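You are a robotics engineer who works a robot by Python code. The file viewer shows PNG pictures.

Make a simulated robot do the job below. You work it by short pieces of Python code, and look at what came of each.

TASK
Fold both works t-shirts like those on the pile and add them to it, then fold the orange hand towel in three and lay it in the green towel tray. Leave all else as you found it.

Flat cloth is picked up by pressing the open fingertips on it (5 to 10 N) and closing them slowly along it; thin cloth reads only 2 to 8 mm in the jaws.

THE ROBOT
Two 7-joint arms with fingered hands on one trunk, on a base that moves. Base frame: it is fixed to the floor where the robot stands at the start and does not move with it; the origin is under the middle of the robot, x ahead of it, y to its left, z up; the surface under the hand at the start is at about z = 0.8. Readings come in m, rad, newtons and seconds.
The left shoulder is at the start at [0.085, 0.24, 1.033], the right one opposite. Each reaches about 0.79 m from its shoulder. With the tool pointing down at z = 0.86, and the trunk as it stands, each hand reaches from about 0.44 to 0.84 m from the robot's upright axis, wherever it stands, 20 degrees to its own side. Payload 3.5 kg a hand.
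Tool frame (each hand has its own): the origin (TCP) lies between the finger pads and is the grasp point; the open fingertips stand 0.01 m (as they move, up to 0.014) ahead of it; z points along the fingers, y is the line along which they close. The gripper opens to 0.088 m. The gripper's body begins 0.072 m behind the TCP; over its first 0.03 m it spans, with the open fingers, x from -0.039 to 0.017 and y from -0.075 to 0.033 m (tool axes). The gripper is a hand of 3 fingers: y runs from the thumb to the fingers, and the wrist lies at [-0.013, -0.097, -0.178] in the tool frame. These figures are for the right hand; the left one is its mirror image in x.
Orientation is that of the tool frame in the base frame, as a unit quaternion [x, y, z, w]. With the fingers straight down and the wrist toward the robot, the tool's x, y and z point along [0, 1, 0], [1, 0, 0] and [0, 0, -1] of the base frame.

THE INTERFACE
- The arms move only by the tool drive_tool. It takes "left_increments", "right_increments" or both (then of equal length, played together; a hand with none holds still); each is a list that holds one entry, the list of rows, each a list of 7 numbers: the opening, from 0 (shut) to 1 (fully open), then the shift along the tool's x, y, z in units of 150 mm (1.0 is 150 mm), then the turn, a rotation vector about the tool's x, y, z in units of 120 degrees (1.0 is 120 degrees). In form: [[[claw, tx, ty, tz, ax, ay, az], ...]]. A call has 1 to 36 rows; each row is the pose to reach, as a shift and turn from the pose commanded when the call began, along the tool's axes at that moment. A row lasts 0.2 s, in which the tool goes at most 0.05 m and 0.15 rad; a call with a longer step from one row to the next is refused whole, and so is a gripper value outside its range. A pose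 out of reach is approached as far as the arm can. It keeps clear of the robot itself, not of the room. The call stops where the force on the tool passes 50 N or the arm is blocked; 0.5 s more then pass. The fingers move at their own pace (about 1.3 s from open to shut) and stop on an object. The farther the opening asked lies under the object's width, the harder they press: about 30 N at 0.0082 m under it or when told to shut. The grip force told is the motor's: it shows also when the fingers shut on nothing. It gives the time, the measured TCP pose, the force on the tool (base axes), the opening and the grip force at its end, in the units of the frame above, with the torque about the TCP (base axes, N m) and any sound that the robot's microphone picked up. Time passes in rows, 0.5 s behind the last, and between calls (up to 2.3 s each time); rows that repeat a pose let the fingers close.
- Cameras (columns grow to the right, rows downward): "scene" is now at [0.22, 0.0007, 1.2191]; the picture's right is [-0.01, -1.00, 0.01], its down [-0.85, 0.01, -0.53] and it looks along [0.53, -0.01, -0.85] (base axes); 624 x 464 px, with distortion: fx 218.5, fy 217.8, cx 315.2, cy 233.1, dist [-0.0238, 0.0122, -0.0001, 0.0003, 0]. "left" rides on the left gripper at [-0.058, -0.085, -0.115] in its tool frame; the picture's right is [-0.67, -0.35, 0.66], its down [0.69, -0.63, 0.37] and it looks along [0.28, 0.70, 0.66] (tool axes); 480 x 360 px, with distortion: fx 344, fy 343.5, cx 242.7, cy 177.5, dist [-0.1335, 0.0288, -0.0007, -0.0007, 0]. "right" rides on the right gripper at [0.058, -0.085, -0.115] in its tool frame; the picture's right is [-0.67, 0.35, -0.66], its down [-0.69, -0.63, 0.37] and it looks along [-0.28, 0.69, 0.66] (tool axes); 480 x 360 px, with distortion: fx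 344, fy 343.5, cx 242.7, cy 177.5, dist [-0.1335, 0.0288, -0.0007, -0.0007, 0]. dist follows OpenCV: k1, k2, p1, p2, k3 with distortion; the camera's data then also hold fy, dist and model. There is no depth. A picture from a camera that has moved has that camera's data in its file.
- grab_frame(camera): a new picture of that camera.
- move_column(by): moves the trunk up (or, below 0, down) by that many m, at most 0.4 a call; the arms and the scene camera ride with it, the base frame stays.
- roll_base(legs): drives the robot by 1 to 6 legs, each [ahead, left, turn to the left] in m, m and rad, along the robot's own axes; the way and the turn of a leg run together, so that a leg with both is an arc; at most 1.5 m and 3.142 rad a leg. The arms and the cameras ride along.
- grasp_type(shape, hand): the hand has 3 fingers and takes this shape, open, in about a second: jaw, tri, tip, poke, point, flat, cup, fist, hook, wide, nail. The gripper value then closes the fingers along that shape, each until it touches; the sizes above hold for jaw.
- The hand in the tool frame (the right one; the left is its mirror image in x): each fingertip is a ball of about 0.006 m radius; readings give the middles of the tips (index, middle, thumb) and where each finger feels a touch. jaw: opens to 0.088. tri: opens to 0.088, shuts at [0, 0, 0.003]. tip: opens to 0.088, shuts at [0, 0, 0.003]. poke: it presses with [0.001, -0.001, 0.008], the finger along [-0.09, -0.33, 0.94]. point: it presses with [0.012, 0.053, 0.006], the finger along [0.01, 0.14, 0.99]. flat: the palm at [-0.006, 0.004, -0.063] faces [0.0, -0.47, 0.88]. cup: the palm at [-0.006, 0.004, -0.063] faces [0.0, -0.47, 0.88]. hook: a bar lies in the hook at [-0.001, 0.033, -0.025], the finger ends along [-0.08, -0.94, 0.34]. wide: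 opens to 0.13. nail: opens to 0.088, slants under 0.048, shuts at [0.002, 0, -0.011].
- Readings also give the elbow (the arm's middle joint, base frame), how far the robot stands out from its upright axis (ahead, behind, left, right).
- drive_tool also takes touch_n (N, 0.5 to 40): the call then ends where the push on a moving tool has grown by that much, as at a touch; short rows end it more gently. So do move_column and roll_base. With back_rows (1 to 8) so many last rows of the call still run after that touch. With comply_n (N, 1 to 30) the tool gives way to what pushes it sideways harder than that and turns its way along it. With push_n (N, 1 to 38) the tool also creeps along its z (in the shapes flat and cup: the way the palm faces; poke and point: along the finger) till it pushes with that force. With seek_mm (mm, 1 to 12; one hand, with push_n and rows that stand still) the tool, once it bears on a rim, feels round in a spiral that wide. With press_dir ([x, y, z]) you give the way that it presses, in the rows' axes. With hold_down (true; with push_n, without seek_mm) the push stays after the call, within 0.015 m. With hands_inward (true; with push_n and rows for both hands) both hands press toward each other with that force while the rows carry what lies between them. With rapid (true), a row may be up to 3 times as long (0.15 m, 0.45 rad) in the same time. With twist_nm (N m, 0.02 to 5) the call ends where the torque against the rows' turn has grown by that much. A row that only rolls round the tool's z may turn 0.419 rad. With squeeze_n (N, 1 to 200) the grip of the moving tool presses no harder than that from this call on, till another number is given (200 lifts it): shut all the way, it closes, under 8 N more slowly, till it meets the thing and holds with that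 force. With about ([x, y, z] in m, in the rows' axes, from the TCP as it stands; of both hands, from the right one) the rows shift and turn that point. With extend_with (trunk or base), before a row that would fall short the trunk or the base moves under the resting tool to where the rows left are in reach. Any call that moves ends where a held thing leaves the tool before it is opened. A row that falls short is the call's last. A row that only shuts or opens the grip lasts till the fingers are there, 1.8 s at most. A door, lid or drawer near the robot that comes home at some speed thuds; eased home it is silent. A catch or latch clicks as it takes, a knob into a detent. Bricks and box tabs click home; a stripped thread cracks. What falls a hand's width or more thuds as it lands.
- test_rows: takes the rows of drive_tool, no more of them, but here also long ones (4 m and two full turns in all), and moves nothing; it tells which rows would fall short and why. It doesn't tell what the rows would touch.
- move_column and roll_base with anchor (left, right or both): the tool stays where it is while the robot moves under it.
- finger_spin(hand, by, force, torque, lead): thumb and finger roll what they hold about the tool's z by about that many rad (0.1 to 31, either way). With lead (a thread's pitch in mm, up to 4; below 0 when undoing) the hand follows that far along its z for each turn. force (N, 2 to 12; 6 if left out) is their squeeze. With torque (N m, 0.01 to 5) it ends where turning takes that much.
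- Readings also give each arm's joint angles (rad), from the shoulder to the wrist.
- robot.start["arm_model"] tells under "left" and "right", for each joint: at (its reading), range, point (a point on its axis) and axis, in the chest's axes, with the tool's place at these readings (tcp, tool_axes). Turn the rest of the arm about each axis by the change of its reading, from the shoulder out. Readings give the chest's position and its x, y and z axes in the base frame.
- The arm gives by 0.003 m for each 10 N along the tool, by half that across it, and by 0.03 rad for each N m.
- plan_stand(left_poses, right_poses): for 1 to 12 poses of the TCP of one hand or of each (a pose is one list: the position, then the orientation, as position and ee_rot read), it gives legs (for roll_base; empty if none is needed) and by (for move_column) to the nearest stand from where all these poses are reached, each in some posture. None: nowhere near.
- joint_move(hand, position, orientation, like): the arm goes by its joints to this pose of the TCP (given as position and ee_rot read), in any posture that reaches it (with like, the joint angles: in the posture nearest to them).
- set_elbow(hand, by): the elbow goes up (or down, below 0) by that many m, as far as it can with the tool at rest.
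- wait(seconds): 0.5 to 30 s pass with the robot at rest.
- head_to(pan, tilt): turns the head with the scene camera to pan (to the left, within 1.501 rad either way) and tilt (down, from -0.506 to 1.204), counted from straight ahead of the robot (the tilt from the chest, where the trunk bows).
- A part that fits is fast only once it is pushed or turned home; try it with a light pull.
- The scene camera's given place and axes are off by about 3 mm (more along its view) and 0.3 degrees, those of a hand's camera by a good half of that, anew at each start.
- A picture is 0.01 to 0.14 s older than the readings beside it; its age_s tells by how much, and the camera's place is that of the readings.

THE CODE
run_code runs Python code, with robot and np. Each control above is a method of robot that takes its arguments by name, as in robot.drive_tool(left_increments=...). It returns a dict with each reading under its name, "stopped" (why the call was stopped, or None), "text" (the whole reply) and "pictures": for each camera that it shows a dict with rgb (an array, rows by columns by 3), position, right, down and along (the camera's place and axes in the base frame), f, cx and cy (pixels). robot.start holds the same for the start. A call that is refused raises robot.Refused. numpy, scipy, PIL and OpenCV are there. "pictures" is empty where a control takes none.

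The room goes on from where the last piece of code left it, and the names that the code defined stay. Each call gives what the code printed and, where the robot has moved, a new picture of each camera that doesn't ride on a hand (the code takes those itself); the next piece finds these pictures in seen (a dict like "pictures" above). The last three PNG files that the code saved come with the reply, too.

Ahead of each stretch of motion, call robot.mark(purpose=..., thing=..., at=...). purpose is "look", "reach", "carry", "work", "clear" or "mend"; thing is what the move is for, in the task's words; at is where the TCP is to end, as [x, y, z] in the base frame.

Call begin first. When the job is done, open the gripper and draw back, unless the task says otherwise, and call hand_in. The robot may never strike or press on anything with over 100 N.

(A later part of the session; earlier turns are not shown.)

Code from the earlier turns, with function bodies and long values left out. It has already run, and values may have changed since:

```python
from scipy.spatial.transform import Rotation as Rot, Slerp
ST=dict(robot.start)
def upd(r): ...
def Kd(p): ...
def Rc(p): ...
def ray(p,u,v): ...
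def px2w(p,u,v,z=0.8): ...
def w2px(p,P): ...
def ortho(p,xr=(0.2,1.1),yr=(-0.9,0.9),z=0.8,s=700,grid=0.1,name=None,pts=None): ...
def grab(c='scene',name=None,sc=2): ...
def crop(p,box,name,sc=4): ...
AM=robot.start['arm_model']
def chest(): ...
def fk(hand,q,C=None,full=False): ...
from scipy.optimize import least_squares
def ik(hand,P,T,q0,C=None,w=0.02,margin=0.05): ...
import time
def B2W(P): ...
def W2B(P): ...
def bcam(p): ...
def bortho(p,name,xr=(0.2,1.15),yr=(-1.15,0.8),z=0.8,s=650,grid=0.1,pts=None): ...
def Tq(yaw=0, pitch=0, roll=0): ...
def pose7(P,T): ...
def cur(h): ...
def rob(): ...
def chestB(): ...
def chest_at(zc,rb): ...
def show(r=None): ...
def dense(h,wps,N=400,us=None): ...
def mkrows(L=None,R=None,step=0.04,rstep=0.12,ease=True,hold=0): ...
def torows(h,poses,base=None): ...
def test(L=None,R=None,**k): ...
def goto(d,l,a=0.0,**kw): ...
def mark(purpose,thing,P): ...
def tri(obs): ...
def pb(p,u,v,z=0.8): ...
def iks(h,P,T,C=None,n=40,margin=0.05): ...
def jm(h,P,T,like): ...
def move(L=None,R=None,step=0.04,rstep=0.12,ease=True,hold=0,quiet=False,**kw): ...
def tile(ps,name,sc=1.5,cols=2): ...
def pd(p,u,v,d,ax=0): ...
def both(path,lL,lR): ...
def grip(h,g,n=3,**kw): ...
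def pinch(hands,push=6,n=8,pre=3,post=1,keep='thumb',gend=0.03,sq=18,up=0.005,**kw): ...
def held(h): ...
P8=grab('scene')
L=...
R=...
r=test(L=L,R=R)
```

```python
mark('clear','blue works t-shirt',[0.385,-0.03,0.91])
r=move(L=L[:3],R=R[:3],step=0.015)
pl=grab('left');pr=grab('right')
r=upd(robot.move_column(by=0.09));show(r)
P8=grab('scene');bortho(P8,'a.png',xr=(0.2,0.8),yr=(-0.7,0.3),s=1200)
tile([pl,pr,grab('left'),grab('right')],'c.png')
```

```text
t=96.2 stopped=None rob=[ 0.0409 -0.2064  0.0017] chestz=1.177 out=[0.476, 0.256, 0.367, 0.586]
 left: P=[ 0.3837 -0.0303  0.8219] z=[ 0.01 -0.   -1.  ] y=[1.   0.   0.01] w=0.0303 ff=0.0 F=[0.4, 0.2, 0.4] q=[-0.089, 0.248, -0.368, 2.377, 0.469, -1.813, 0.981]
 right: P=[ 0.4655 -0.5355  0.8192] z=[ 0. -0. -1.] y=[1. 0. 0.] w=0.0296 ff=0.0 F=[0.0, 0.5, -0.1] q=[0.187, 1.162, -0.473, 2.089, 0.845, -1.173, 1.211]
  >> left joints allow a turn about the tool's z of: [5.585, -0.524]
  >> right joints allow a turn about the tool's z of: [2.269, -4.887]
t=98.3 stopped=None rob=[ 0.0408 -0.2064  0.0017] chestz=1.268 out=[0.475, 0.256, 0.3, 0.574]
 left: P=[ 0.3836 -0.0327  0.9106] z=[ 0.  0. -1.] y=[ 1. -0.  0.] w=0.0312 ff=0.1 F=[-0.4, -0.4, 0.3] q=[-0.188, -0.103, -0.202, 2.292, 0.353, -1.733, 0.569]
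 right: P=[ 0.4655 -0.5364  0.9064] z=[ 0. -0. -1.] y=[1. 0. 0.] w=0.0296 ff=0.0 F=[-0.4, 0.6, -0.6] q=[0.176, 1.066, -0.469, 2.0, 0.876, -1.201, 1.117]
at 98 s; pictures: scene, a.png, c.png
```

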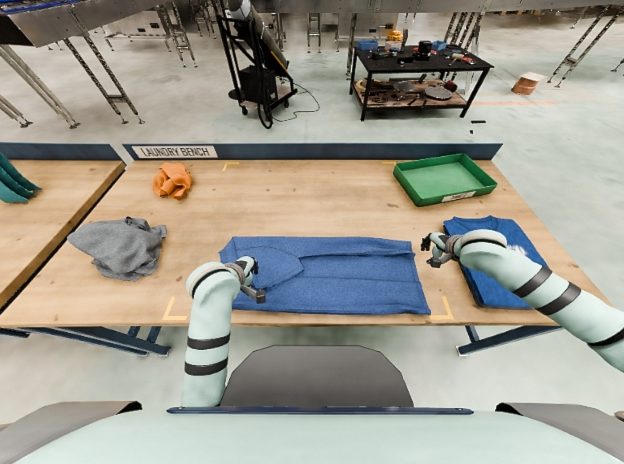

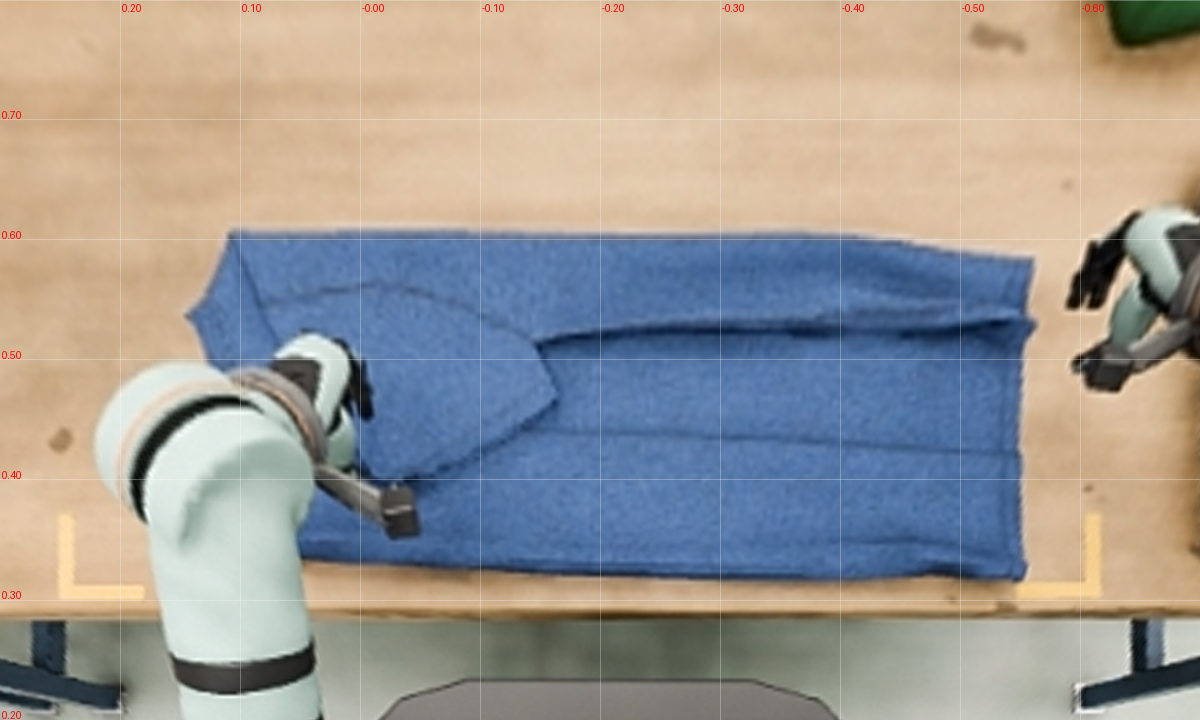

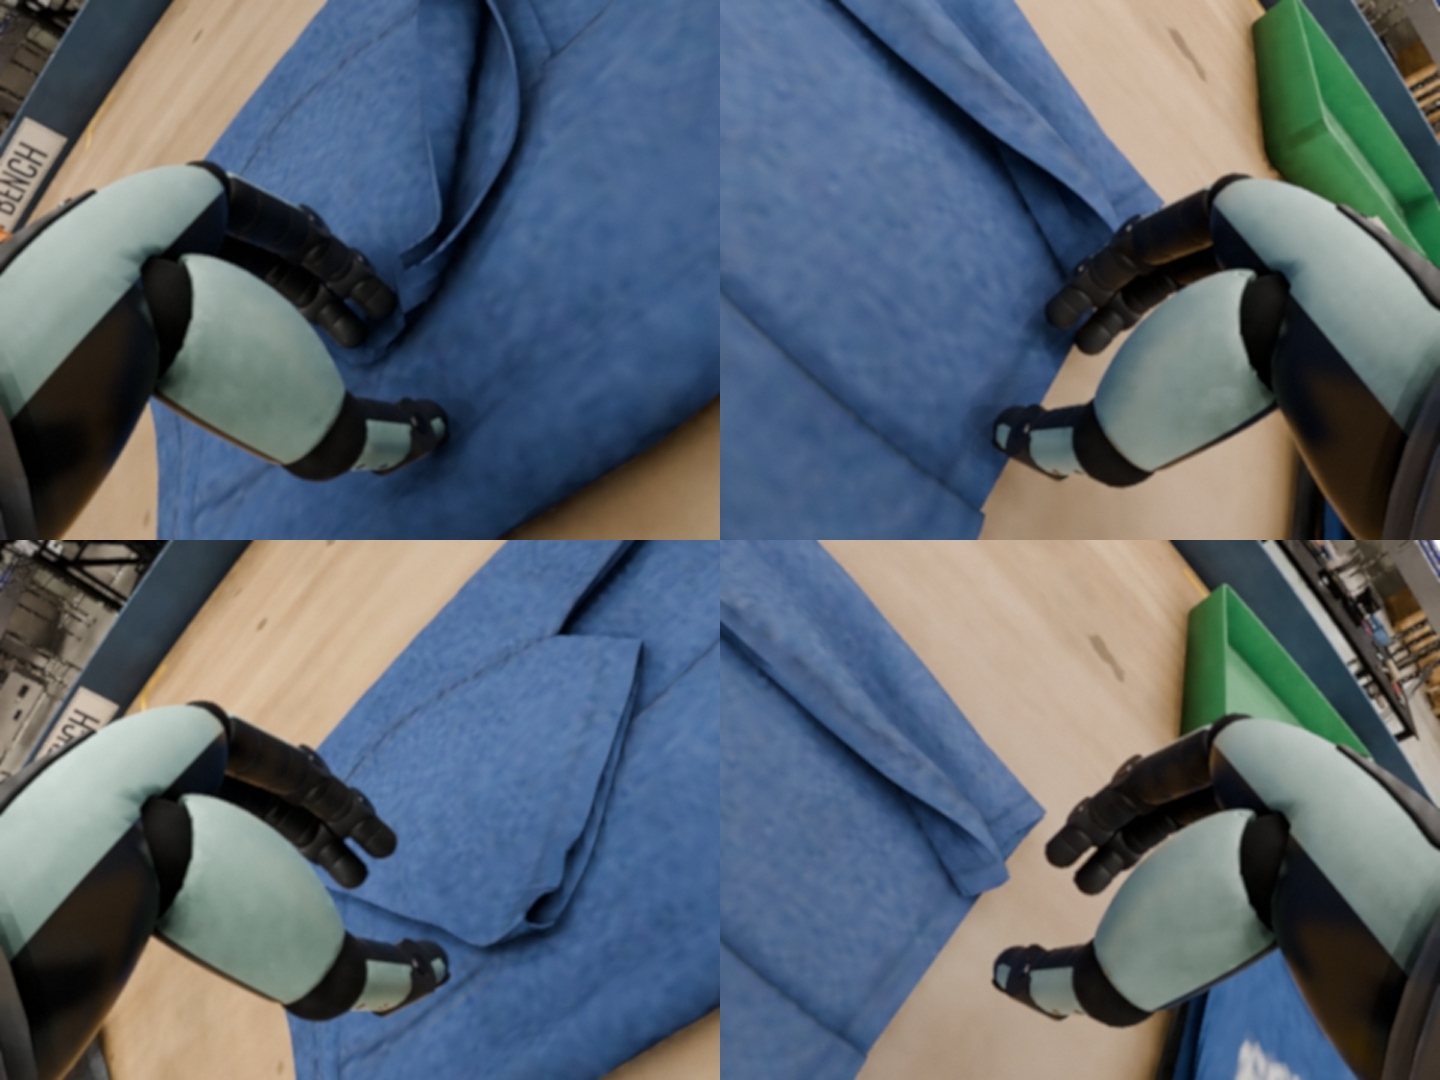

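```python
def Rz(a): return Rot.from_euler('z',a).as_matrix()
def emu(wps,stand):
    rb=rob();out=[]
    for w in wps:
        M=Rz(rb[2]-stand[2]);P=M@(np.array(w[0])-[stand[0],stand[1],0])+[rb[0],rb[1],0]
        out.append((P,M@w[1])+tuple(w[2:]))
    return out
qn=np.array([0.6,0.6,-0.6,1.6,0.8,-1.4,0.8])
def reach(h,P,T,stand,zc,q0=None):
    C=chest_at(zc,stand);q,e,er=ik(h,np.array(P),T,qn if q0 is None else q0,C,w=0.01,margin=0.05)
    return q,e,er,fk(h,q,C,True)[2][3]
for psi in(-30,-45,-60):
  for dl in(0.25,0.33,0.41):
    st=[0.02,dl,np.radians(psi)];s=f'psi {psi} dl {dl}:'
    for h,d in(('left',0.57),('right',0.34)):
        q,e,er,el=reach(h,[d,0,0.812],Tq(-90),st,1.17)
        s+=f'  {h} e={e*1000:.0f} q={q.round(1)} el={el.round(2)}'
    print(s)
```

```text
psi -30 dl 0.25:  left e=0 q=[ 0.9  0.3 -0.5  1.1  1.3 -1.3 -0.2] el=[0.42 0.33 0.98]  right e=0 q=[ 0.3 -0.4 -0.5  1.7  0.  -2.5  2.3] el=[0.06 0.09 0.89]
psi -30 dl 0.33:  left e=0 q=[ 1.2  0.1 -0.4  0.5  1.3 -1.1 -0.5] el=[0.4  0.32 1.04]  right e=0 q=[ 0.3 -0.3 -0.3  1.8 -0.1 -2.2  1.9] el=[0.06 0.15 0.89]
psi -30 dl 0.41:  left e=32 q=[ 1.4 -0.  -1.1  0.2  2.  -0.8 -0.6] el=[0.38 0.35 1.08]  right e=0 q=[ 0.4 -0.2 -0.1  1.8  0.  -2.2  1.8] el=[0.07 0.17 0.89]
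psi -45 dl 0.25:  left e=0 q=[ 0.7  0.7 -0.4  1.4  1.4 -1.3 -0. ] el=[0.46 0.36 0.97]  right e=0 q=[ 0.5 -0.4 -0.7  1.5  0.3 -2.5  2.4] el=[0.05 0.06 0.91]
psi -45 dl 0.33:  left e=0 q=[ 0.9  0.5 -0.4  1.1  1.3 -1.3 -0.1] el=[0.46 0.35 0.99]  right e=0 q=[ 0.5 -0.4 -0.4  1.5 -0.  -2.2  2. ] el=[0.05 0.14 0.91]
psi -45 dl 0.41:  left e=0 q=[ 1.2  0.2 -0.4  0.6  1.2 -1.1 -0.4] el=[0.43 0.33 1.04]  right e=0 q=[ 0.6 -0.2 -0.3  1.5  0.1 -2.1  1.9] el=[0.06 0.16 0.91]
psi -60 dl 0.25:  left e=0 q=[ 0.3  0.9 -0.2  1.7  1.4 -1.2  0.1] el=[0.49 0.37 0.98]  right e=0 q=[ 0.8 -0.4 -1.   1.2  0.8 -2.5  2.7] el=[0.05 0.02 0.95]
psi -60 dl 0.33:  left e=0 q=[ 0.6  0.8 -0.3  1.5  1.4 -1.2  0.1] el=[0.49 0.37 0.98]  right e=0 q=[ 0.8 -0.4 -0.7  1.2  0.3 -2.2  2.2] el=[0.04 0.1  0.95]
psi -60 dl 0.41:  left e=0 q=[ 0.8  0.6 -0.3  1.1  1.3 -1.2 -0. ] el=[0.48 0.37 0.99]  right e=0 q=[ 0.9 -0.3 -0.5  1.1  0.2 -2.   2. ] el=[0.05 0.15 0.96]
at 98 s; pictures: none, as the robot has not moved
```

```python
def bestq(h,P,T,C,seeds=None):
    rg=np.array(AM[h]['range']).copy();best=None
    for q0 in seeds or([0.6,0.6,-0.6,1.6,0.8,-1.4,0.8],[1.5,0.5,-1.3,1.8,0.5,-1.8,2.0]):
        q0=np.array(q0);mid=np.array([0.9,0.6,-0.7,1.4,0.6,-1.3,0.8]);sc=np.array([2.,0.9,1.8,1.1,2.2,1.3,2.0])
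        def f(q):
            p,t=fk(h,q,C);return np.r_[(p-P)*30,Rot.from_matrix(t@T.T).as_rotvec()*6,0.1*((q-mid)/sc)**2]
        s=least_squares(f,q0,bounds=(rg[:,0]+.03,rg[:,1]-.03),max_nfev=60)
        p,t,pts,_=fk(h,s.x,C,True);e=np.linalg.norm(p-P)
        c=np.abs((s.x-mid)/sc).max()+e*50
        if best is None or c<best[0]: best=(c,s.x,e,pts[3])
    return best
res=[]
t0=time.time()
for psi in(0,-20,-35,-50):
  for dr in(0.02,-0.06):
    for dl in(0.0,0.12,0.22,0.32):
      for zc in(1.12,1.22):
        st=[dr,dl,np.radians(psi)];C=chest_at(zc,st)
        a=bestq('left',np.array([0.57,0,0.812]),Tq(-90),C,seeds=[qn]);b=bestq('right',np.array([0.34,0,0.812]),Tq(-80),C)
        res.append((max(a[0],b[0]),psi,dr,dl,zc,a,b))
res.sort(key=lambda x:x[0])
for x in res[:10]: print(round(x[0],2),x[1:5],x[5][1].round(1),x[6][1].round(1),x[6][3].round(2))
print(time.time()-t0)
```

```text
0.75 (-50, 0.02, 0.32, 1.22) [ 0.8  0.5 -0.5  1.   1.4 -1.1 -0.2] [ 0.7 -0.1 -0.9  1.3  0.5 -2.1  2.2] [0.03 0.04 0.98]
0.93 (-35, 0.02, 0.22, 1.22) [ 0.8  0.4 -0.6  1.1  1.4 -1.1 -0.3] [ 0.3 -0.2 -0.7  1.5  0.1 -2.3  2.3] [0.03 0.03 0.94]
0.96 (-35, -0.06, 0.32, 1.12) [ 1.3  0.3 -0.4  0.5  1.4 -1.3 -0.5] [ 0.7 -0.3 -0.4  1.6  0.2 -2.4  2.1] [0.05 0.09 0.87]
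0.97 (-50, 0.02, 0.22, 1.22) [ 0.5  0.7 -0.4  1.4  1.4 -1.1 -0.2] [ 0.6 -0.3 -1.   1.3  0.4 -2.2  2.4] [0.04 0.01 0.97]
0.97 (-20, 0.02, 0.32, 1.12) [ 1.5  0.  -0.8  0.4  1.7 -1.1 -0.5] [ 0.3 -0.3 -0.2  2.2 -0.  -2.4  1.8] [0.08 0.14 0.83]
0.99 (-50, -0.06, 0.32, 1.12) [ 0.9  0.6 -0.2  1.1  1.5 -1.4 -0.2] [ 1.7  0.1 -1.6  1.2  1.6 -2.   2.8] [ 0.08 -0.05  1.07]
0.99 (-20, 0.02, 0.22, 1.22) [ 1.2  0.  -0.7  0.4  1.6 -1.  -0.8] [ 0.1 -0.2 -0.5  1.7 -0.  -2.3  2.2] [0.03 0.04 0.93]
0.99 (-35, 0.02, 0.32, 1.12) [ 1.1  0.4 -0.6  1.1  1.4 -1.3 -0. ] [ 0.4 -0.3 -0.4  1.9  0.1 -2.5  1.9] [0.07 0.12 0.84]
1.01 (-50, 0.02, 0.32, 1.12) [ 0.8  0.7 -0.3  1.5  1.4 -1.4  0.2] [ 0.6 -0.3 -0.6  1.6  0.3 -2.5  2. ] [0.05 0.1  0.86]
1.05 (-50, -0.06, 0.32, 1.22) [ 1.   0.4 -0.2  0.3  1.4 -1.1 -0.8] [ 1.2 -0.2 -1.3  0.7  0.9 -1.7  2.4] [0.04 0.04 1.08]
38.322346925735474
at 98 s; pictures: none, as the robot has not moved
```

```python
def hemfold(stand,yr=-85):
    # arm part only, in the first stand: pinch, lift 0.10 left, (base), 0.10 more and down
    L=[([0.565,-0.50,0.92],Tq(-90)),([0.565,-0.52,0.815],Tq(-90)),([0.565,-0.41,1.01],Tq(-90,15)),([0.565,-0.31,0.83],Tq(-90,15))]
    R=[([0.338,-0.50,0.92],Tq(yr)),([0.338,-0.52,0.815],Tq(yr)),([0.338,-0.41,1.01],Tq(yr,15)),([0.338,-0.31,0.83],Tq(yr,15))]
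    return dict(L=emu(L,stand),R=emu(R,stand))
for st in([0.02,-0.13,np.radians(-55)],[0.02,-0.10,np.radians(-60)]):
    # the trunk is now 0.06 higher than planned: emulate by lifting the poses
    a=hemfold(st)
    for k in a: a[k]=[(p+Rz(rob()[2])@np.array([-0.018,0,0.06]),T) for p,T in a[k]]
    test(**a)
```

```text
27 rows: right hand would fall short: row 20, 21, 22, 23, 24, 25, 26, 27 (row 20: the arm would meet the robot's body; short by 0.025 m and 0.035 rad; no clear posture reaches the last pose from here; it does with the base 0.0 m ahead and 0.1 to the left and the trunk moved by -0.15; with extend_with the robot looks for a place from which the rows are in reach)
left fingertips at the last pose, as now bent (base frame): [[0.485, 0.167, 0.893], [0.491, 0.18, 0.892], [0.45, 0.192, 0.882]]
right fingertips at the last pose, as now bent (base frame): [[0.377, -0.02, 0.896], [0.371, -0.033, 0.896], [0.337, -0.007, 0.885]]
27 rows: right hand would fall short: row 21, 22, 23, 24, 25, 26, 27 (row 21: the arm would meet the robot's body; short by 0.016 m and 0.017 rad; no clear posture reaches the last pose from here; it does with the base -0.1 m ahead and 0.0 to the left and the trunk moved by -0.15; with extend_with the robot looks for a place from which the rows are in reach)
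left fingertips at the last pose, as now bent (base frame): [[0.478, 0.191, 0.893], [0.483, 0.205, 0.892], [0.441, 0.214, 0.882]]
right fingertips at the last pose, as now bent (base frame): [[0.387, -0.004, 0.896], [0.382, -0.018, 0.896], [0.346, 0.005, 0.885]]
at 98 s; pictures: scene
```

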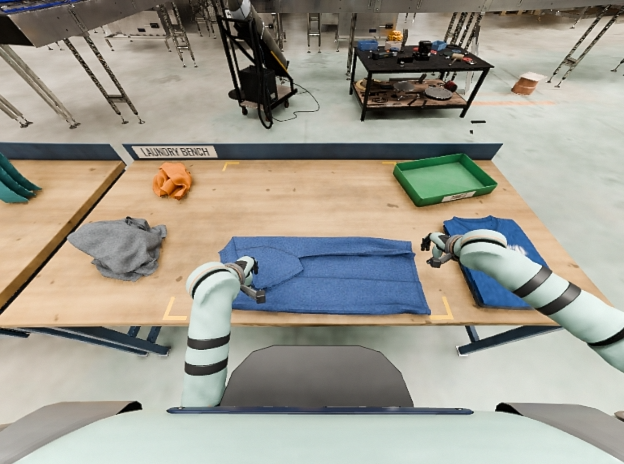

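```python
def emuz(a,st,zc):
    dz=ST['chest position'][2]-zc;dx=np.interp(ST['chest position'][2],[0.9,1.038,1.27,1.38],[0.105,0.06,-0.017,-0.03])-np.interp(zc,[0.9,1.038,1.27,1.38],[0.105,0.06,-0.017,-0.03])
    return {k:[(w[0]+Rz(rob()[2])@np.array([dx,0,dz]),)+tuple(w[1:]) for w in emu(v,st)] for k,v in a.items()}
for st,zc,yr in(([0.02,-0.06,np.radians(-60)],1.18,-85),([0.02,-0.06,np.radians(-65)],1.18,-85)):
    a=dict(L=[([0.565,-0.49,0.92],Tq(-90)),([0.565,-0.52,0.815],Tq(-90)),([0.565,-0.50,1.01],Tq(-90,15)),([0.565,-0.36,0.83],Tq(-90,15))],
           R=[([0.338,-0.49,0.92],Tq(yr)),([0.338,-0.52,0.815],Tq(yr)),([0.338,-0.50,1.01],Tq(yr,15)),([0.338,-0.36,0.83],Tq(yr,15))])
    test(**emuz(a,st,zc))
```

```text
27 rows: every row is in reach
left fingertips at the last pose, as now bent (base frame): [[0.549, 0.153, 0.92], [0.554, 0.167, 0.92], [0.512, 0.175, 0.91]]
right fingertips at the last pose, as now bent (base frame): [[0.457, -0.043, 0.923], [0.452, -0.057, 0.923], [0.416, -0.034, 0.912]]
28 rows: every row is in reach
left fingertips at the last pose, as now bent (base frame): [[0.516, 0.197, 0.92], [0.52, 0.211, 0.92], [0.477, 0.216, 0.91]]
right fingertips at the last pose, as now bent (base frame): [[0.442, -0.007, 0.923], [0.438, -0.02, 0.923], [0.4, -0.001, 0.912]]
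at 98 s; pictures: scene
```

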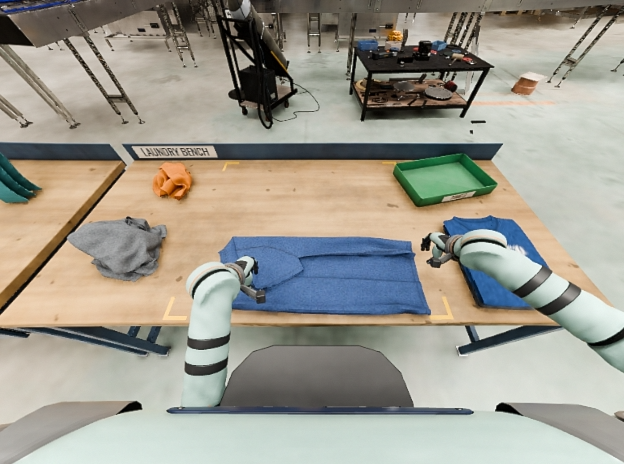

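```python
mark('reach','blue works t-shirt hem',[0.565,-0.52,0.83])
r=goto(0.015,-0.06,np.radians(-60));show(r)
r=move(L=[([0.50,-0.40,0.97],Tq(-75),0.45),([0.565,-0.50,0.97],Tq(-90),0.58)],R=[([0.10,-0.56,0.97],Tq(-70),0.45),([0.338,-0.50,0.97],Tq(-85),0.58)])
if not r['bad']:
    r=upd(robot.move_column(by=-0.085));show(r)
P9=grab('scene');bortho(P9,'a.png',xr=(0.2,0.8),yr=(-0.7,0.3),s=1200)
pl=grab('left');pr=grab('right');tile([pl,pr],'c.png')
```

```text
t=101.5 stopped=None rob=[ 0.0173 -0.0583 -1.0423] chestz=1.269 out=[0.476, 0.256, 0.299, 0.575]
 left: P=[ 0.3379 -0.271   0.9124] z=[ 0.   -0.01 -1.  ] y=[ 0.5  -0.87  0.01] w=0.0312 ff=0.1 F=[0.7, 0.0, 0.8] q=[-0.187, -0.103, -0.202, 2.293, 0.353, -1.737, 0.571]
 right: P=[-0.059  -0.5928  0.9093] z=[ 0. -0. -1.] y=[ 0.5  -0.87  0.01] w=0.0296 ff=0.1 F=[0.2, 0.4, -0.9] q=[0.178, 1.068, -0.468, 2.0, 0.88, -1.201, 1.117]
t=105.4 stopped=None rob=[ 0.0173 -0.0583 -1.0423] chestz=1.268 out=[0.714, 0.256, 0.373, 0.311]
 left: P=[ 0.5648 -0.4988  0.9691] z=[-0.  0. -1.] y=[-0. -1. -0.] w=0.0498 ff=0.1 F=[-0.1, -0.7, 0.8] q=[0.93, 0.389, -0.021, 0.852, 1.1, -1.407, -0.138]
 right: P=[ 0.3406 -0.5001  0.9682] z=[-0.01  0.   -1.  ] y=[ 0.09 -1.   -0.  ] w=0.0499 ff=0.1 F=[-0.6, -1.1, -0.1] q=[1.11, -0.058, -0.846, 1.031, 0.81, -1.998, 2.093]
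  >> left joints allow a turn about the tool's z of: [0.349, -1.745]
  >> right joints allow a turn about the tool's z of: [0.349, -2.094]
t=107.0 stopped=None rob=[ 0.0173 -0.0584 -1.0423] chestz=1.182 out=[0.714, 0.256, 0.396, 0.309]
 left: P=[ 0.5653 -0.4978  0.8843] z=[-0.  0. -1.] y=[-0. -1. -0.] w=0.0498 ff=0.2 F=[-0.5, -0.7, 0.1] q=[0.897, 0.456, -0.072, 1.058, 1.168, -1.477, -0.009]
 right: P=[ 0.341  -0.4982  0.8857] z=[-0.01  0.   -1.  ] y=[ 0.08 -1.   -0.  ] w=0.05 ff=0.0 F=[-0.4, 0.7, 0.3] q=[1.143, -0.007, -0.871, 1.173, 0.894, -2.136, 2.206]
at 107 s; pictures: scene, a.png, c.png
```

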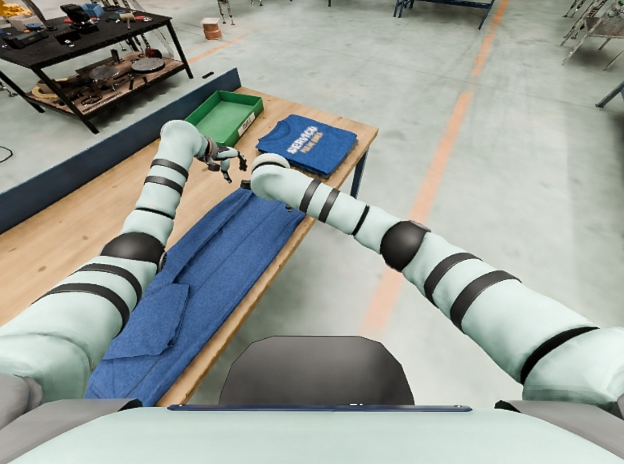

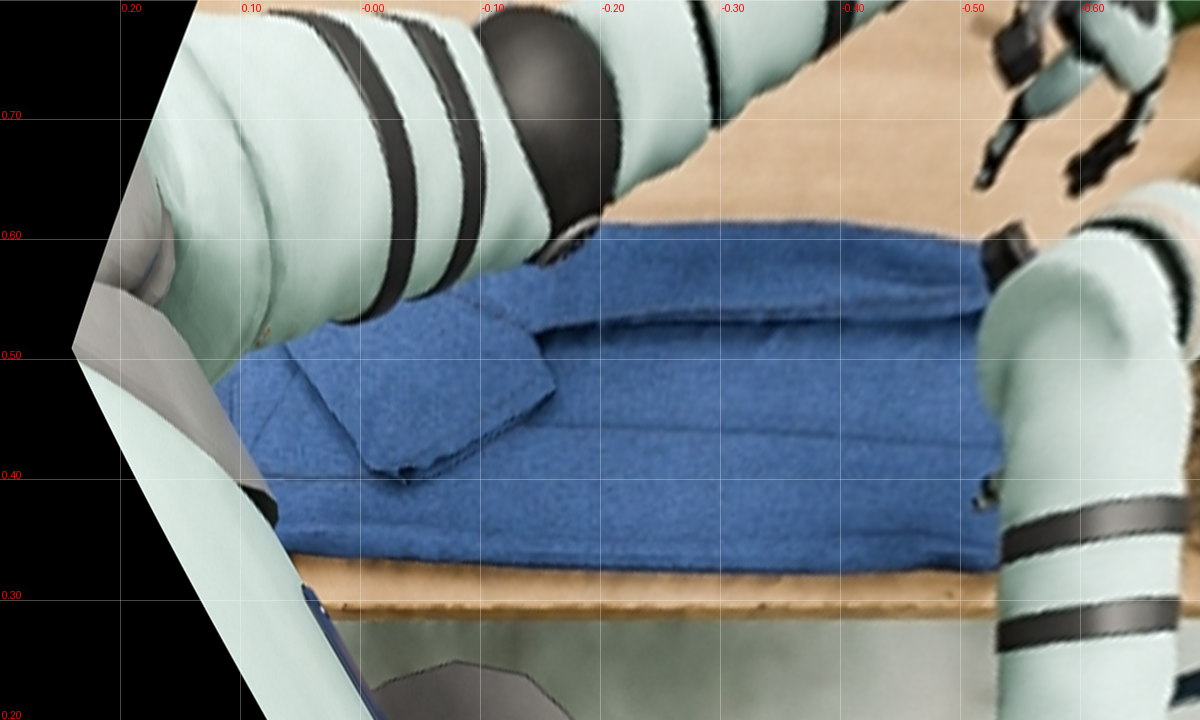

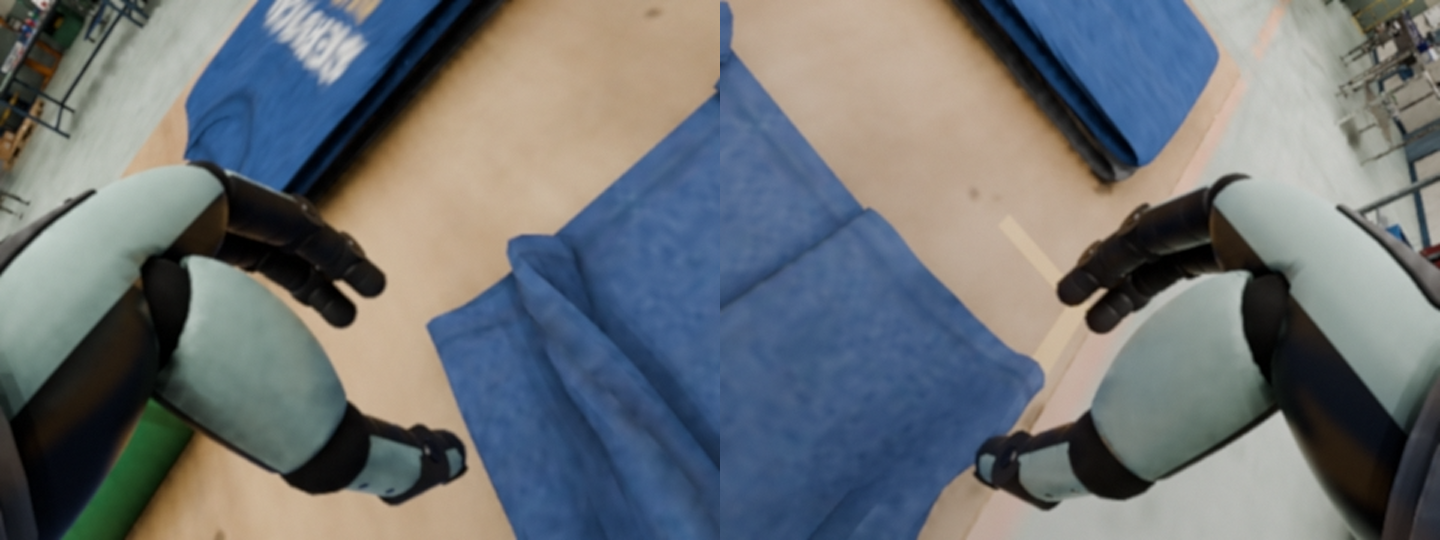

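```python
a=pb(pl,428/1.5,324/1.5,0.806);b=pb(pr,(1043-720)/1.5,378/1.5,0.808);print(a,b,pb(pl,556/1.5,237/1.5,0.805),pb(pr,150/1.5,210/1.5,0.805))
PLh=np.array([a[0]-0.022,a[1]+0.008+0.031,0.818]);PRh=np.array([b[0]+0.026,b[1]+0.012+0.031,0.818])
print(PLh,PRh)
mark('reach','blue works t-shirt hem',PLh)
r=move(L=[(PLh+[0,0,0.025],Tq(-90)),(PLh,Tq(-90))],R=[(PRh+[0,0,0.025],Tq(-88)),(PRh,Tq(-88))],step=0.02)
pl=grab('left');pr=grab('right')
r=pinch(['left','right'],n=8,pre=4)
print(held('left'));print(held('right'))
mark('work','blue works t-shirt hem',[0.565,0.06,0.83])
a=cur('left')[0];b=cur('right')[0]
r=move(L=[(a+[0,0.005,0.05],Tq(-90,4))],R=[(b+[0,0.005,0.05],Tq(-88,4))],step=0.02)
print(held('left'));print(held('right'))
tile([pl,pr,grab('left'),grab('right')],'c.png')
```

```text
[ 0.5777 -0.557   0.806 ] [ 0.3102 -0.545   0.808 ] [ 0.5066 -0.5448  0.805 ] [ 0.4191 -0.5411  0.805 ]
[ 0.5557 -0.518   0.818 ] [ 0.3362 -0.502   0.818 ]
t=108.6 stopped=None rob=[ 0.0173 -0.0583 -1.0423] chestz=1.182 out=[0.726, 0.256, 0.368, 0.31]
 left: P=[ 0.5562 -0.5192  0.8164] z=[-0. -0. -1.] y=[-0. -1.  0.] w=0.05 ff=0.0 F=[-0.2, -0.8, -0.3] q=[0.934, 0.375, -0.108, 0.785, 1.08, -1.203, -0.218]
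 right: P=[ 0.3354 -0.5031  0.8164] z=[ 0. -0. -1.] y=[ 0.04 -1.    0.  ] w=0.05 ff=0.0 F=[0.6, -0.5, 2.1] q=[1.096, -0.031, -0.969, 1.009, 0.761, -1.899, 2.192]
  >> left joints allow a turn about the tool's z of: [0.175, -1.571]
  >> right joints allow a turn about the tool's z of: [0.349, -2.269]
closed: [('left', 0.0122, 18.5, [-1.2, -2.7, 7.4], array([ 0.5538, -0.4963,  0.8112])), ('right', 0.0099, 17.7, [-1.5, -2.0, 7.5], array([ 0.3349, -0.4777,  0.8149]))] None
left: w=0.0122 ff=18.5 gap=0.0165 tips=[[-0.0039, 0.0109, 0.0036], [0.0093, 0.0126, 0.003], [-0.0017, -0.0048, 0.0]]
right: w=0.0099 ff=17.7 gap=0.0151 tips=[[0.0046, 0.0112, 0.003], [-0.0088, 0.0095, 0.0022], [0.0024, -0.0047, -0.0001]]
t=113.8 stopped=None rob=[ 0.0173 -0.0583 -1.0423] chestz=1.183 out=[0.689, 0.256, 0.4, 0.309]
 left: P=[ 0.5572 -0.4907  0.8564] z=[ 0.   -0.07 -1.  ] y=[ 0.01 -1.    0.07] w=0.0106 ff=17.9 F=[0.6, 1.3, 0.5] q=[0.784, 0.44, -0.07, 1.143, 1.131, -1.349, -0.059]
 right: P=[ 0.3344 -0.4738  0.8605] z=[ 0.01 -0.06 -1.  ] y=[ 0.04 -1.    0.06] w=0.0087 ff=17.7 F=[0.4, -0.7, 0.0] q=[1.117, -0.005, -1.016, 1.215, 0.908, -2.178, 2.398]
  >> left joints allow a turn about the tool's z of: [0.698, -1.222]
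  >> right joints allow a turn about the tool's z of: [0.524, -2.618]
left: w=0.0106 ff=17.9 gap=0.0151 tips=[[-0.0044, 0.0096, 0.0031], [0.0092, 0.011, 0.0026], [-0.0017, -0.0048, 0.0]]
right: w=0.0087 ff=17.7 gap=0.0141 tips=[[0.0017, 0.0113, 0.0035], [-0.0091, 0.0085, 0.0011], [0.0009, -0.0042, -0.0002]]
at 114 s; pictures: scene, c.png
```

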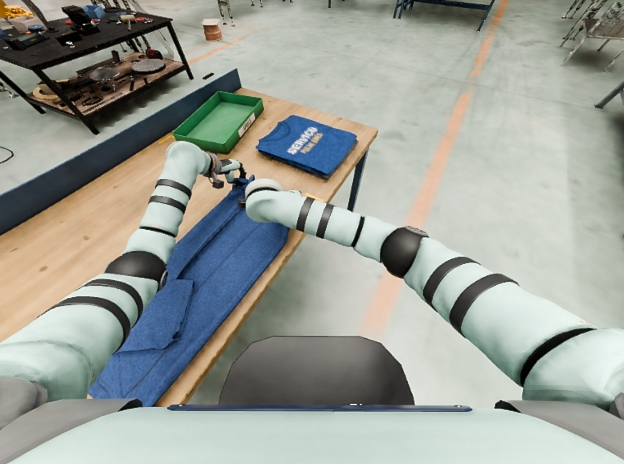

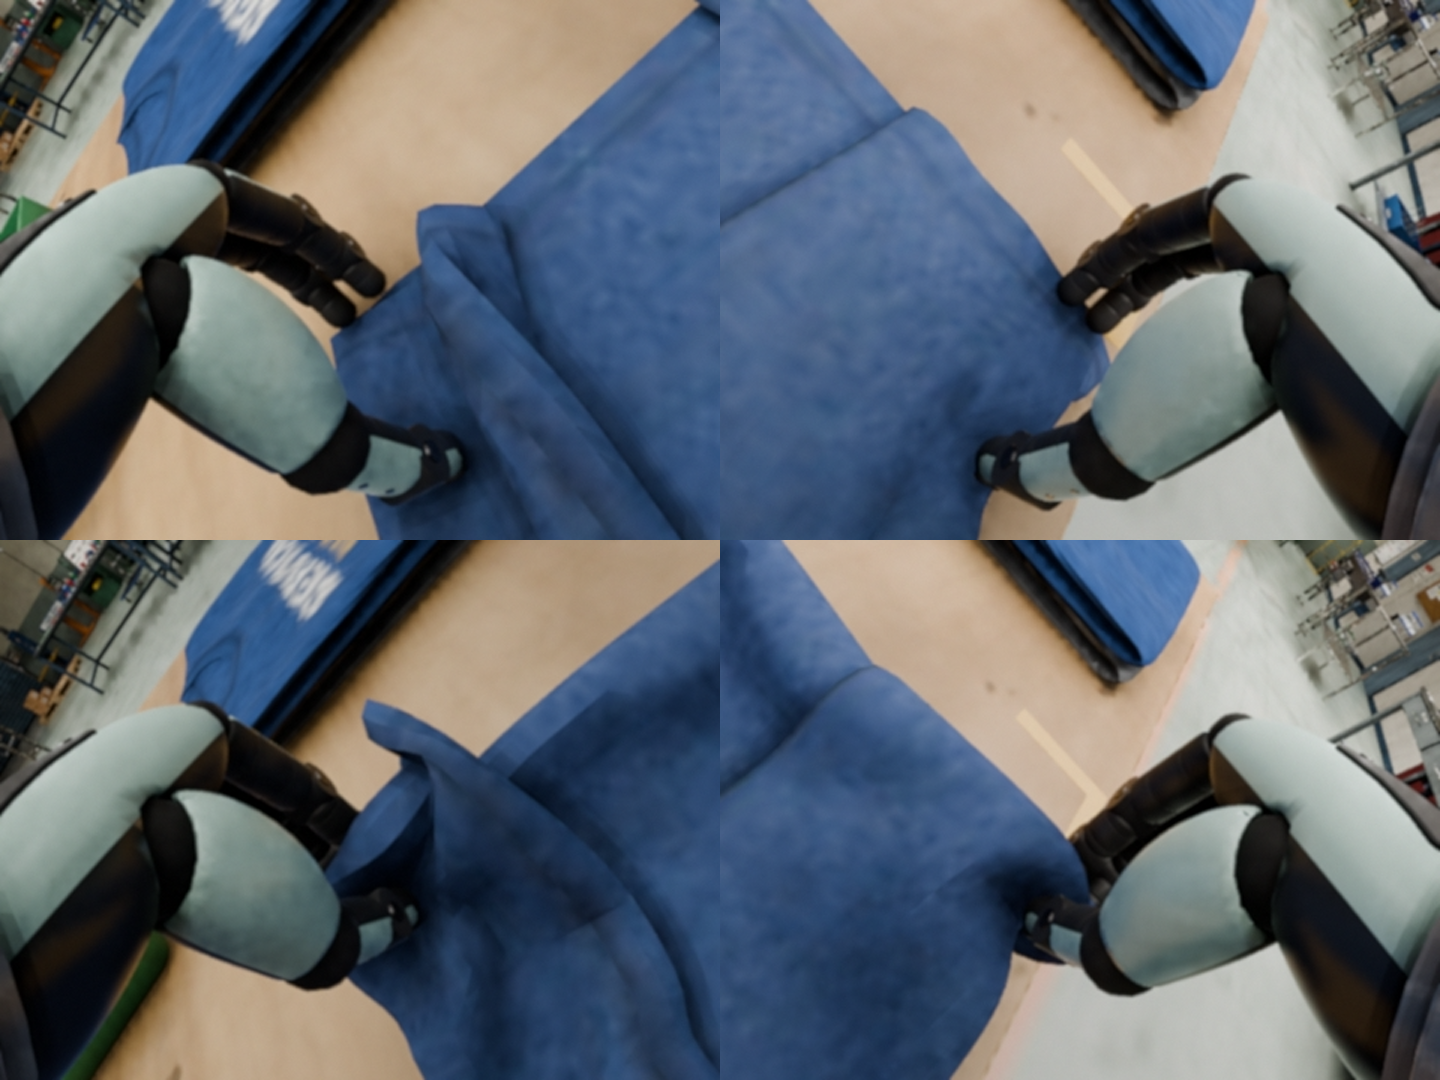

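```python
mark('work','blue works t-shirt hem',[0.57,-0.12,1.0])
r=move(L=[([0.561,-0.462,1.0],Tq(-90,20))],R=[([0.339,-0.448,1.0],Tq(-88,20))],step=0.03)
pa=grab('scene')
if not r['bad']:
    rb=rob();r=goto(rb[0]+0.01,rb[1]+0.33,rb[2]);show(r)
P9=grab('scene','b.png');bortho(P9,'a.png',xr=(0.2,0.8),yr=(-0.7,0.3),s=1200)
tile([pa,grab('left'),grab('right')],'c.png')
```

```text
t=116.2 stopped=None rob=[ 0.0173 -0.0583 -1.0423] chestz=1.182 out=[0.658, 0.256, 0.444, 0.314]
 left: P=[ 0.5607 -0.4613  0.9999] z=[-0.   -0.34 -0.94] y=[-0.   -0.94  0.34] w=0.0105 ff=18.2 F=[0.7, 0.6, -0.4] q=[0.703, 0.565, 0.082, 1.574, 1.339, -1.475, 0.101]
 right: P=[ 0.3395 -0.4477  1.0002] z=[ 0.   -0.34 -0.94] y=[ 0.04 -0.94  0.34] w=0.0086 ff=18.2 F=[-0.1, 0.1, -1.1] q=[1.155, -0.159, -0.836, 1.407, 0.988, -2.882, 2.66]
  >> left joints allow a turn about the tool's z of: [1.745, -1.222]
  >> right joints allow a turn about the tool's z of: [0.0, -3.491]
t=119.1 stopped=None rob=[ 0.0294  0.269  -1.0423] chestz=1.183 out=[0.657, 0.261, 0.444, 0.313]
 left: P=[ 0.5723 -0.1304  1.002 ] z=[-0.   -0.34 -0.94] y=[-0.   -0.94  0.34] w=0.0105 ff=17.8 F=[0.2, 0.3, -0.2] q=[0.703, 0.567, 0.082, 1.576, 1.34, -1.475, 0.101]
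 right: P=[ 0.3516 -0.1194  0.9997] z=[ 0.01 -0.34 -0.94] y=[ 0.03 -0.94  0.34] w=0.0086 ff=17.6 F=[0.3, -0.1, 0.1] q=[1.155, -0.159, -0.84, 1.408, 0.984, -2.878, 2.662]
at 121 s; pictures: scene, b.png, a.png, c.png
```

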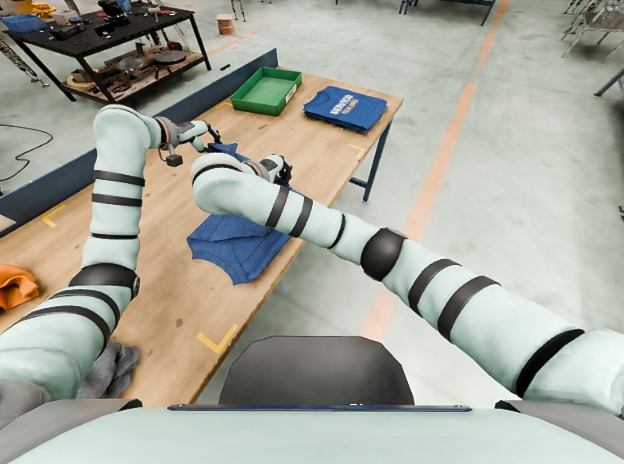

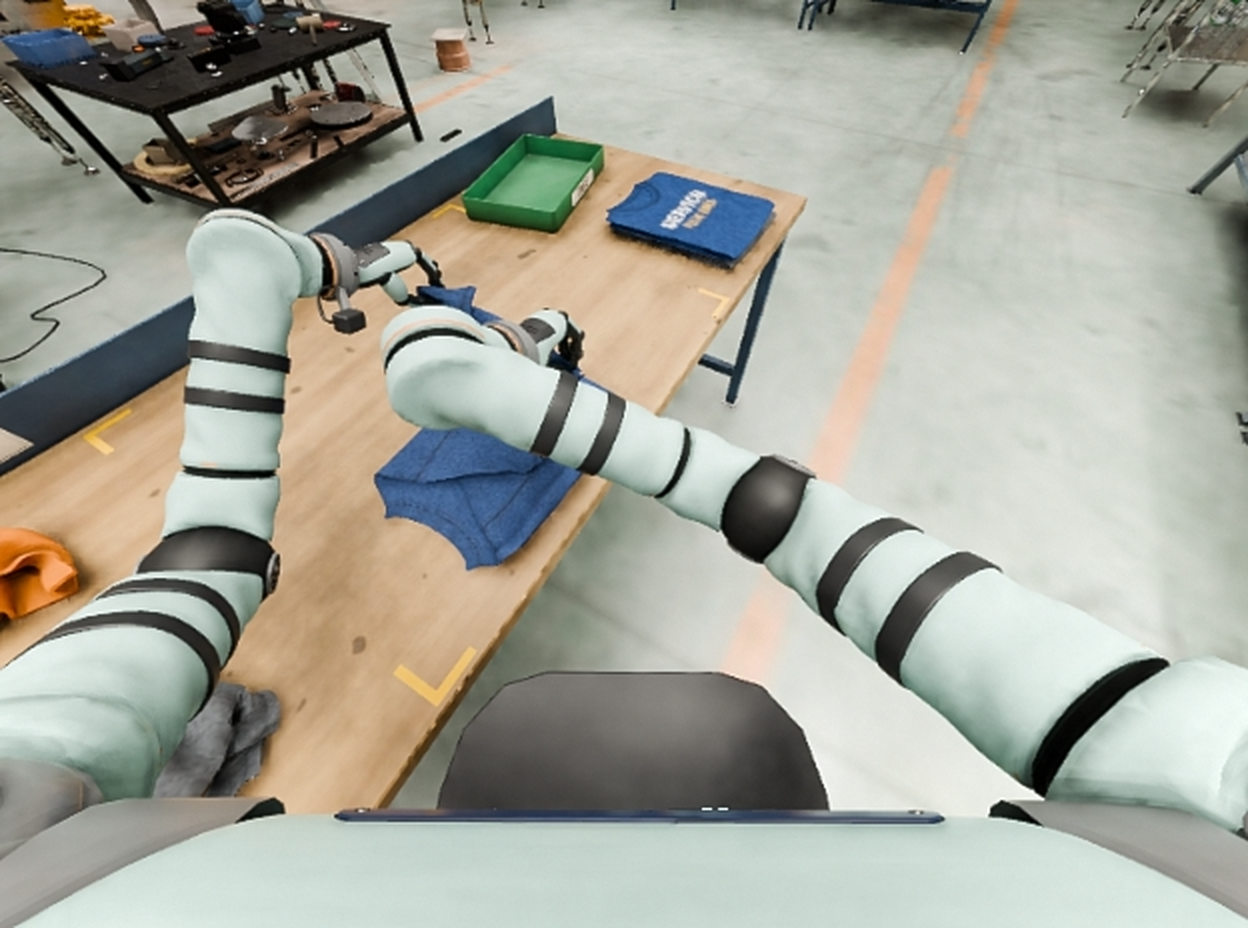

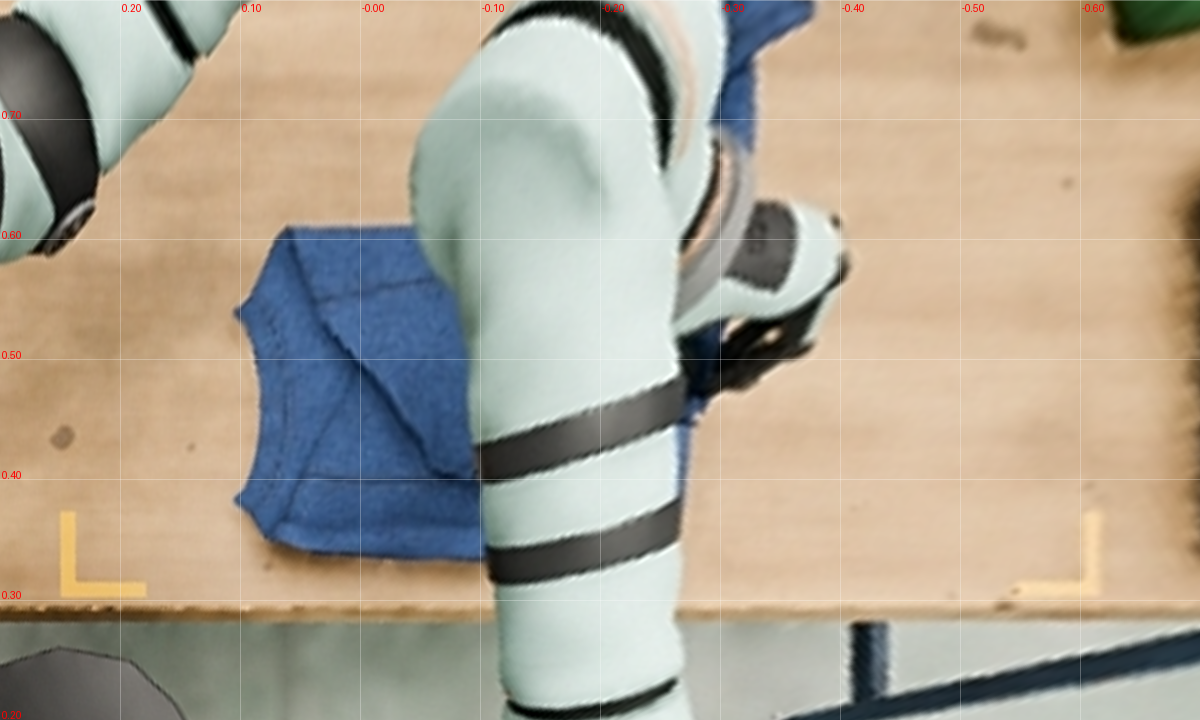

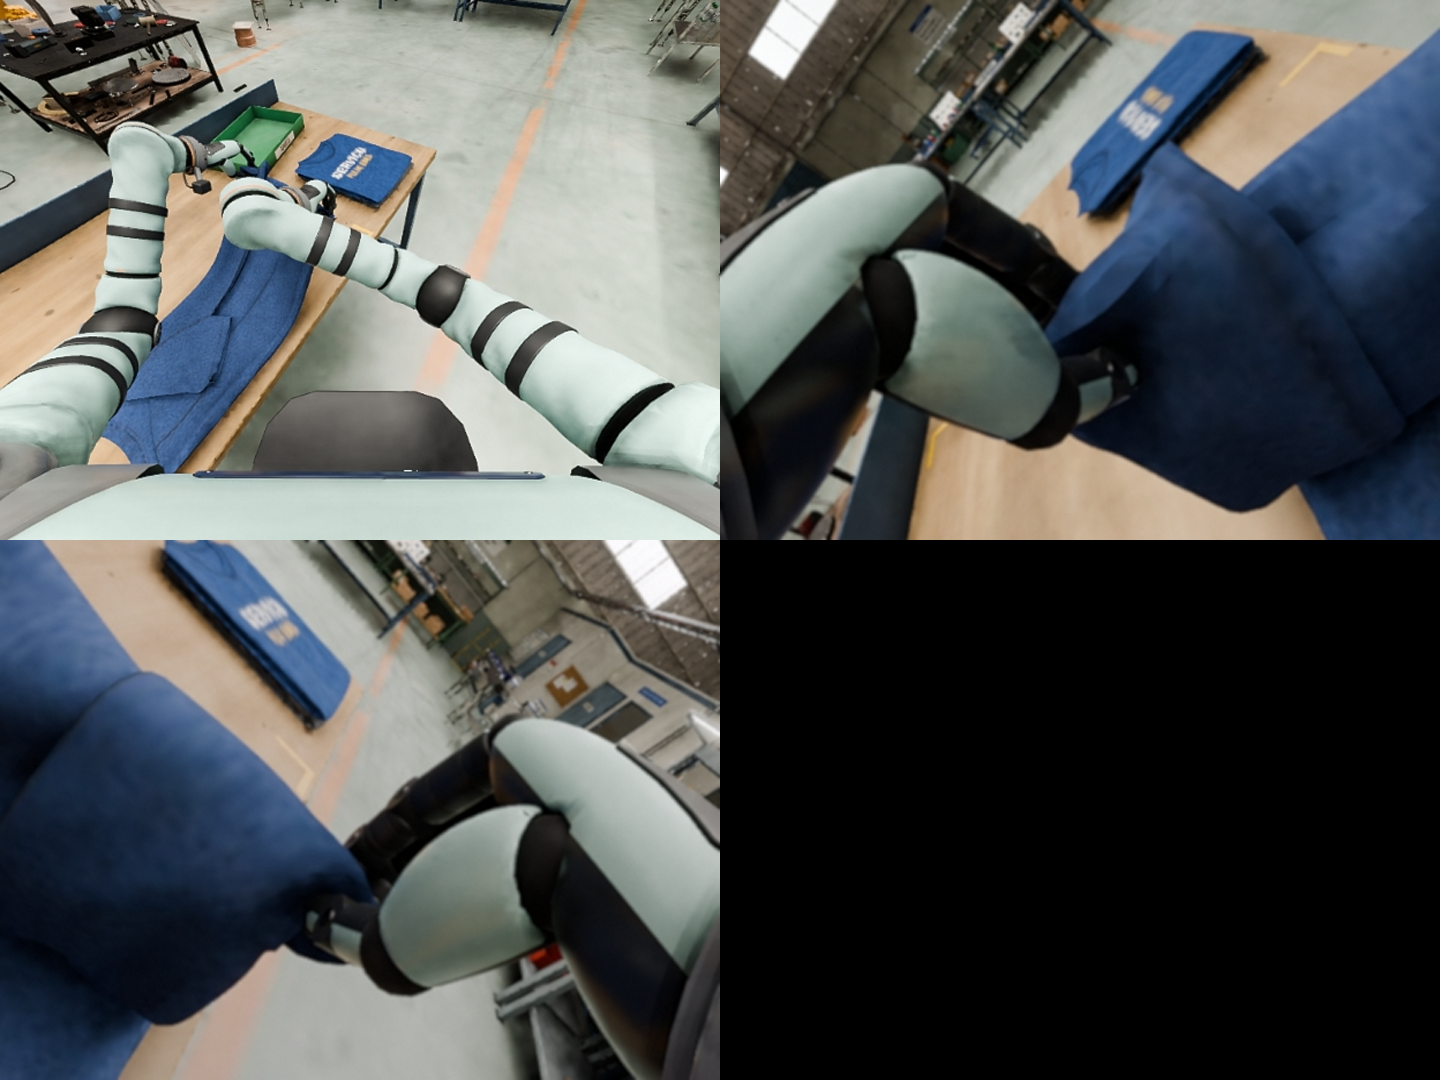

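```python
L=[([0.58,-0.05,0.92],Tq(-90,14)),([0.584,0.003,0.84],Tq(-90,12))];R=[([0.358,-0.045,0.92],Tq(-85,10)),([0.362,0.003,0.84],Tq(-80,10))]
test(L=L,R=R)
L2=L+[([0.584,0.02,0.83],Tq(-90,0)),([0.584,0.075,0.828],Tq(-90,0))];R2=R+[([0.362,0.02,0.83],Tq(-75,0)),([0.362,0.075,0.828],Tq(-70,0))]
test(L=L2,R=R2);
```

```text
8 rows: every row is in reach
left fingertips at the last pose, as now bent (base frame): [[0.579, 0.042, 0.838], [0.591, 0.042, 0.838], [0.58, 0.058, 0.838]]
right fingertips at the last pose, as now bent (base frame): [[0.365, 0.025, 0.839], [0.353, 0.025, 0.84], [0.36, 0.039, 0.84]]
11 rows: every row is in reach
left fingertips at the last pose, as now bent (base frame): [[0.572, 0.114, 0.824], [0.585, 0.115, 0.824], [0.573, 0.13, 0.827]]
right fingertips at the last pose, as now bent (base frame): [[0.36, 0.098, 0.825], [0.349, 0.096, 0.826], [0.353, 0.111, 0.828]]
at 123 s; pictures: scene
```

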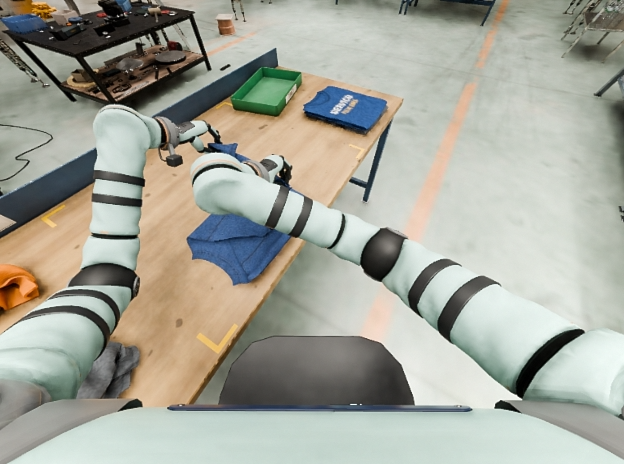

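```python
mark('work','blue works t-shirt hem',[0.584,0.003,0.84])
r=move(L=L,R=R,step=0.025)
P9=grab('scene','b.png');bortho(P9,'a.png',xr=(0.2,0.8),yr=(-0.5,0.3),s=1200,z=0.81)
tile([grab('left'),grab('right')],'c.png')
```

```text
t=125.8 stopped=None rob=[ 0.0294  0.2688 -1.0433] chestz=1.181 out=[0.551, 0.261, 0.477, 0.316]
 left: P=[0.5814 0.0005 0.8398] z=[-0.   -0.21 -0.98] y=[-0.   -0.98  0.21] w=0.0088 ff=17.9 F=[0.7, 0.1, 0.6] q=[0.253, 0.552, 0.18, 1.667, 1.377, -1.361, -0.202]
 right: P=[0.3613 0.0037 0.84  ] z=[ 0.03 -0.17 -0.98] y=[ 0.17 -0.97  0.17] w=0.0084 ff=18.1 F=[0.5, 0.3, 0.5] q=[1.302, -0.19, -1.482, 1.26, 1.26, -2.314, 2.899]
  >> left joints allow a turn about the tool's z of: [4.014, -1.047]
  >> right joints allow a turn about the tool's z of: [0.175, -1.92]
at 126 s; pictures: scene, b.png, a.png, c.png
```

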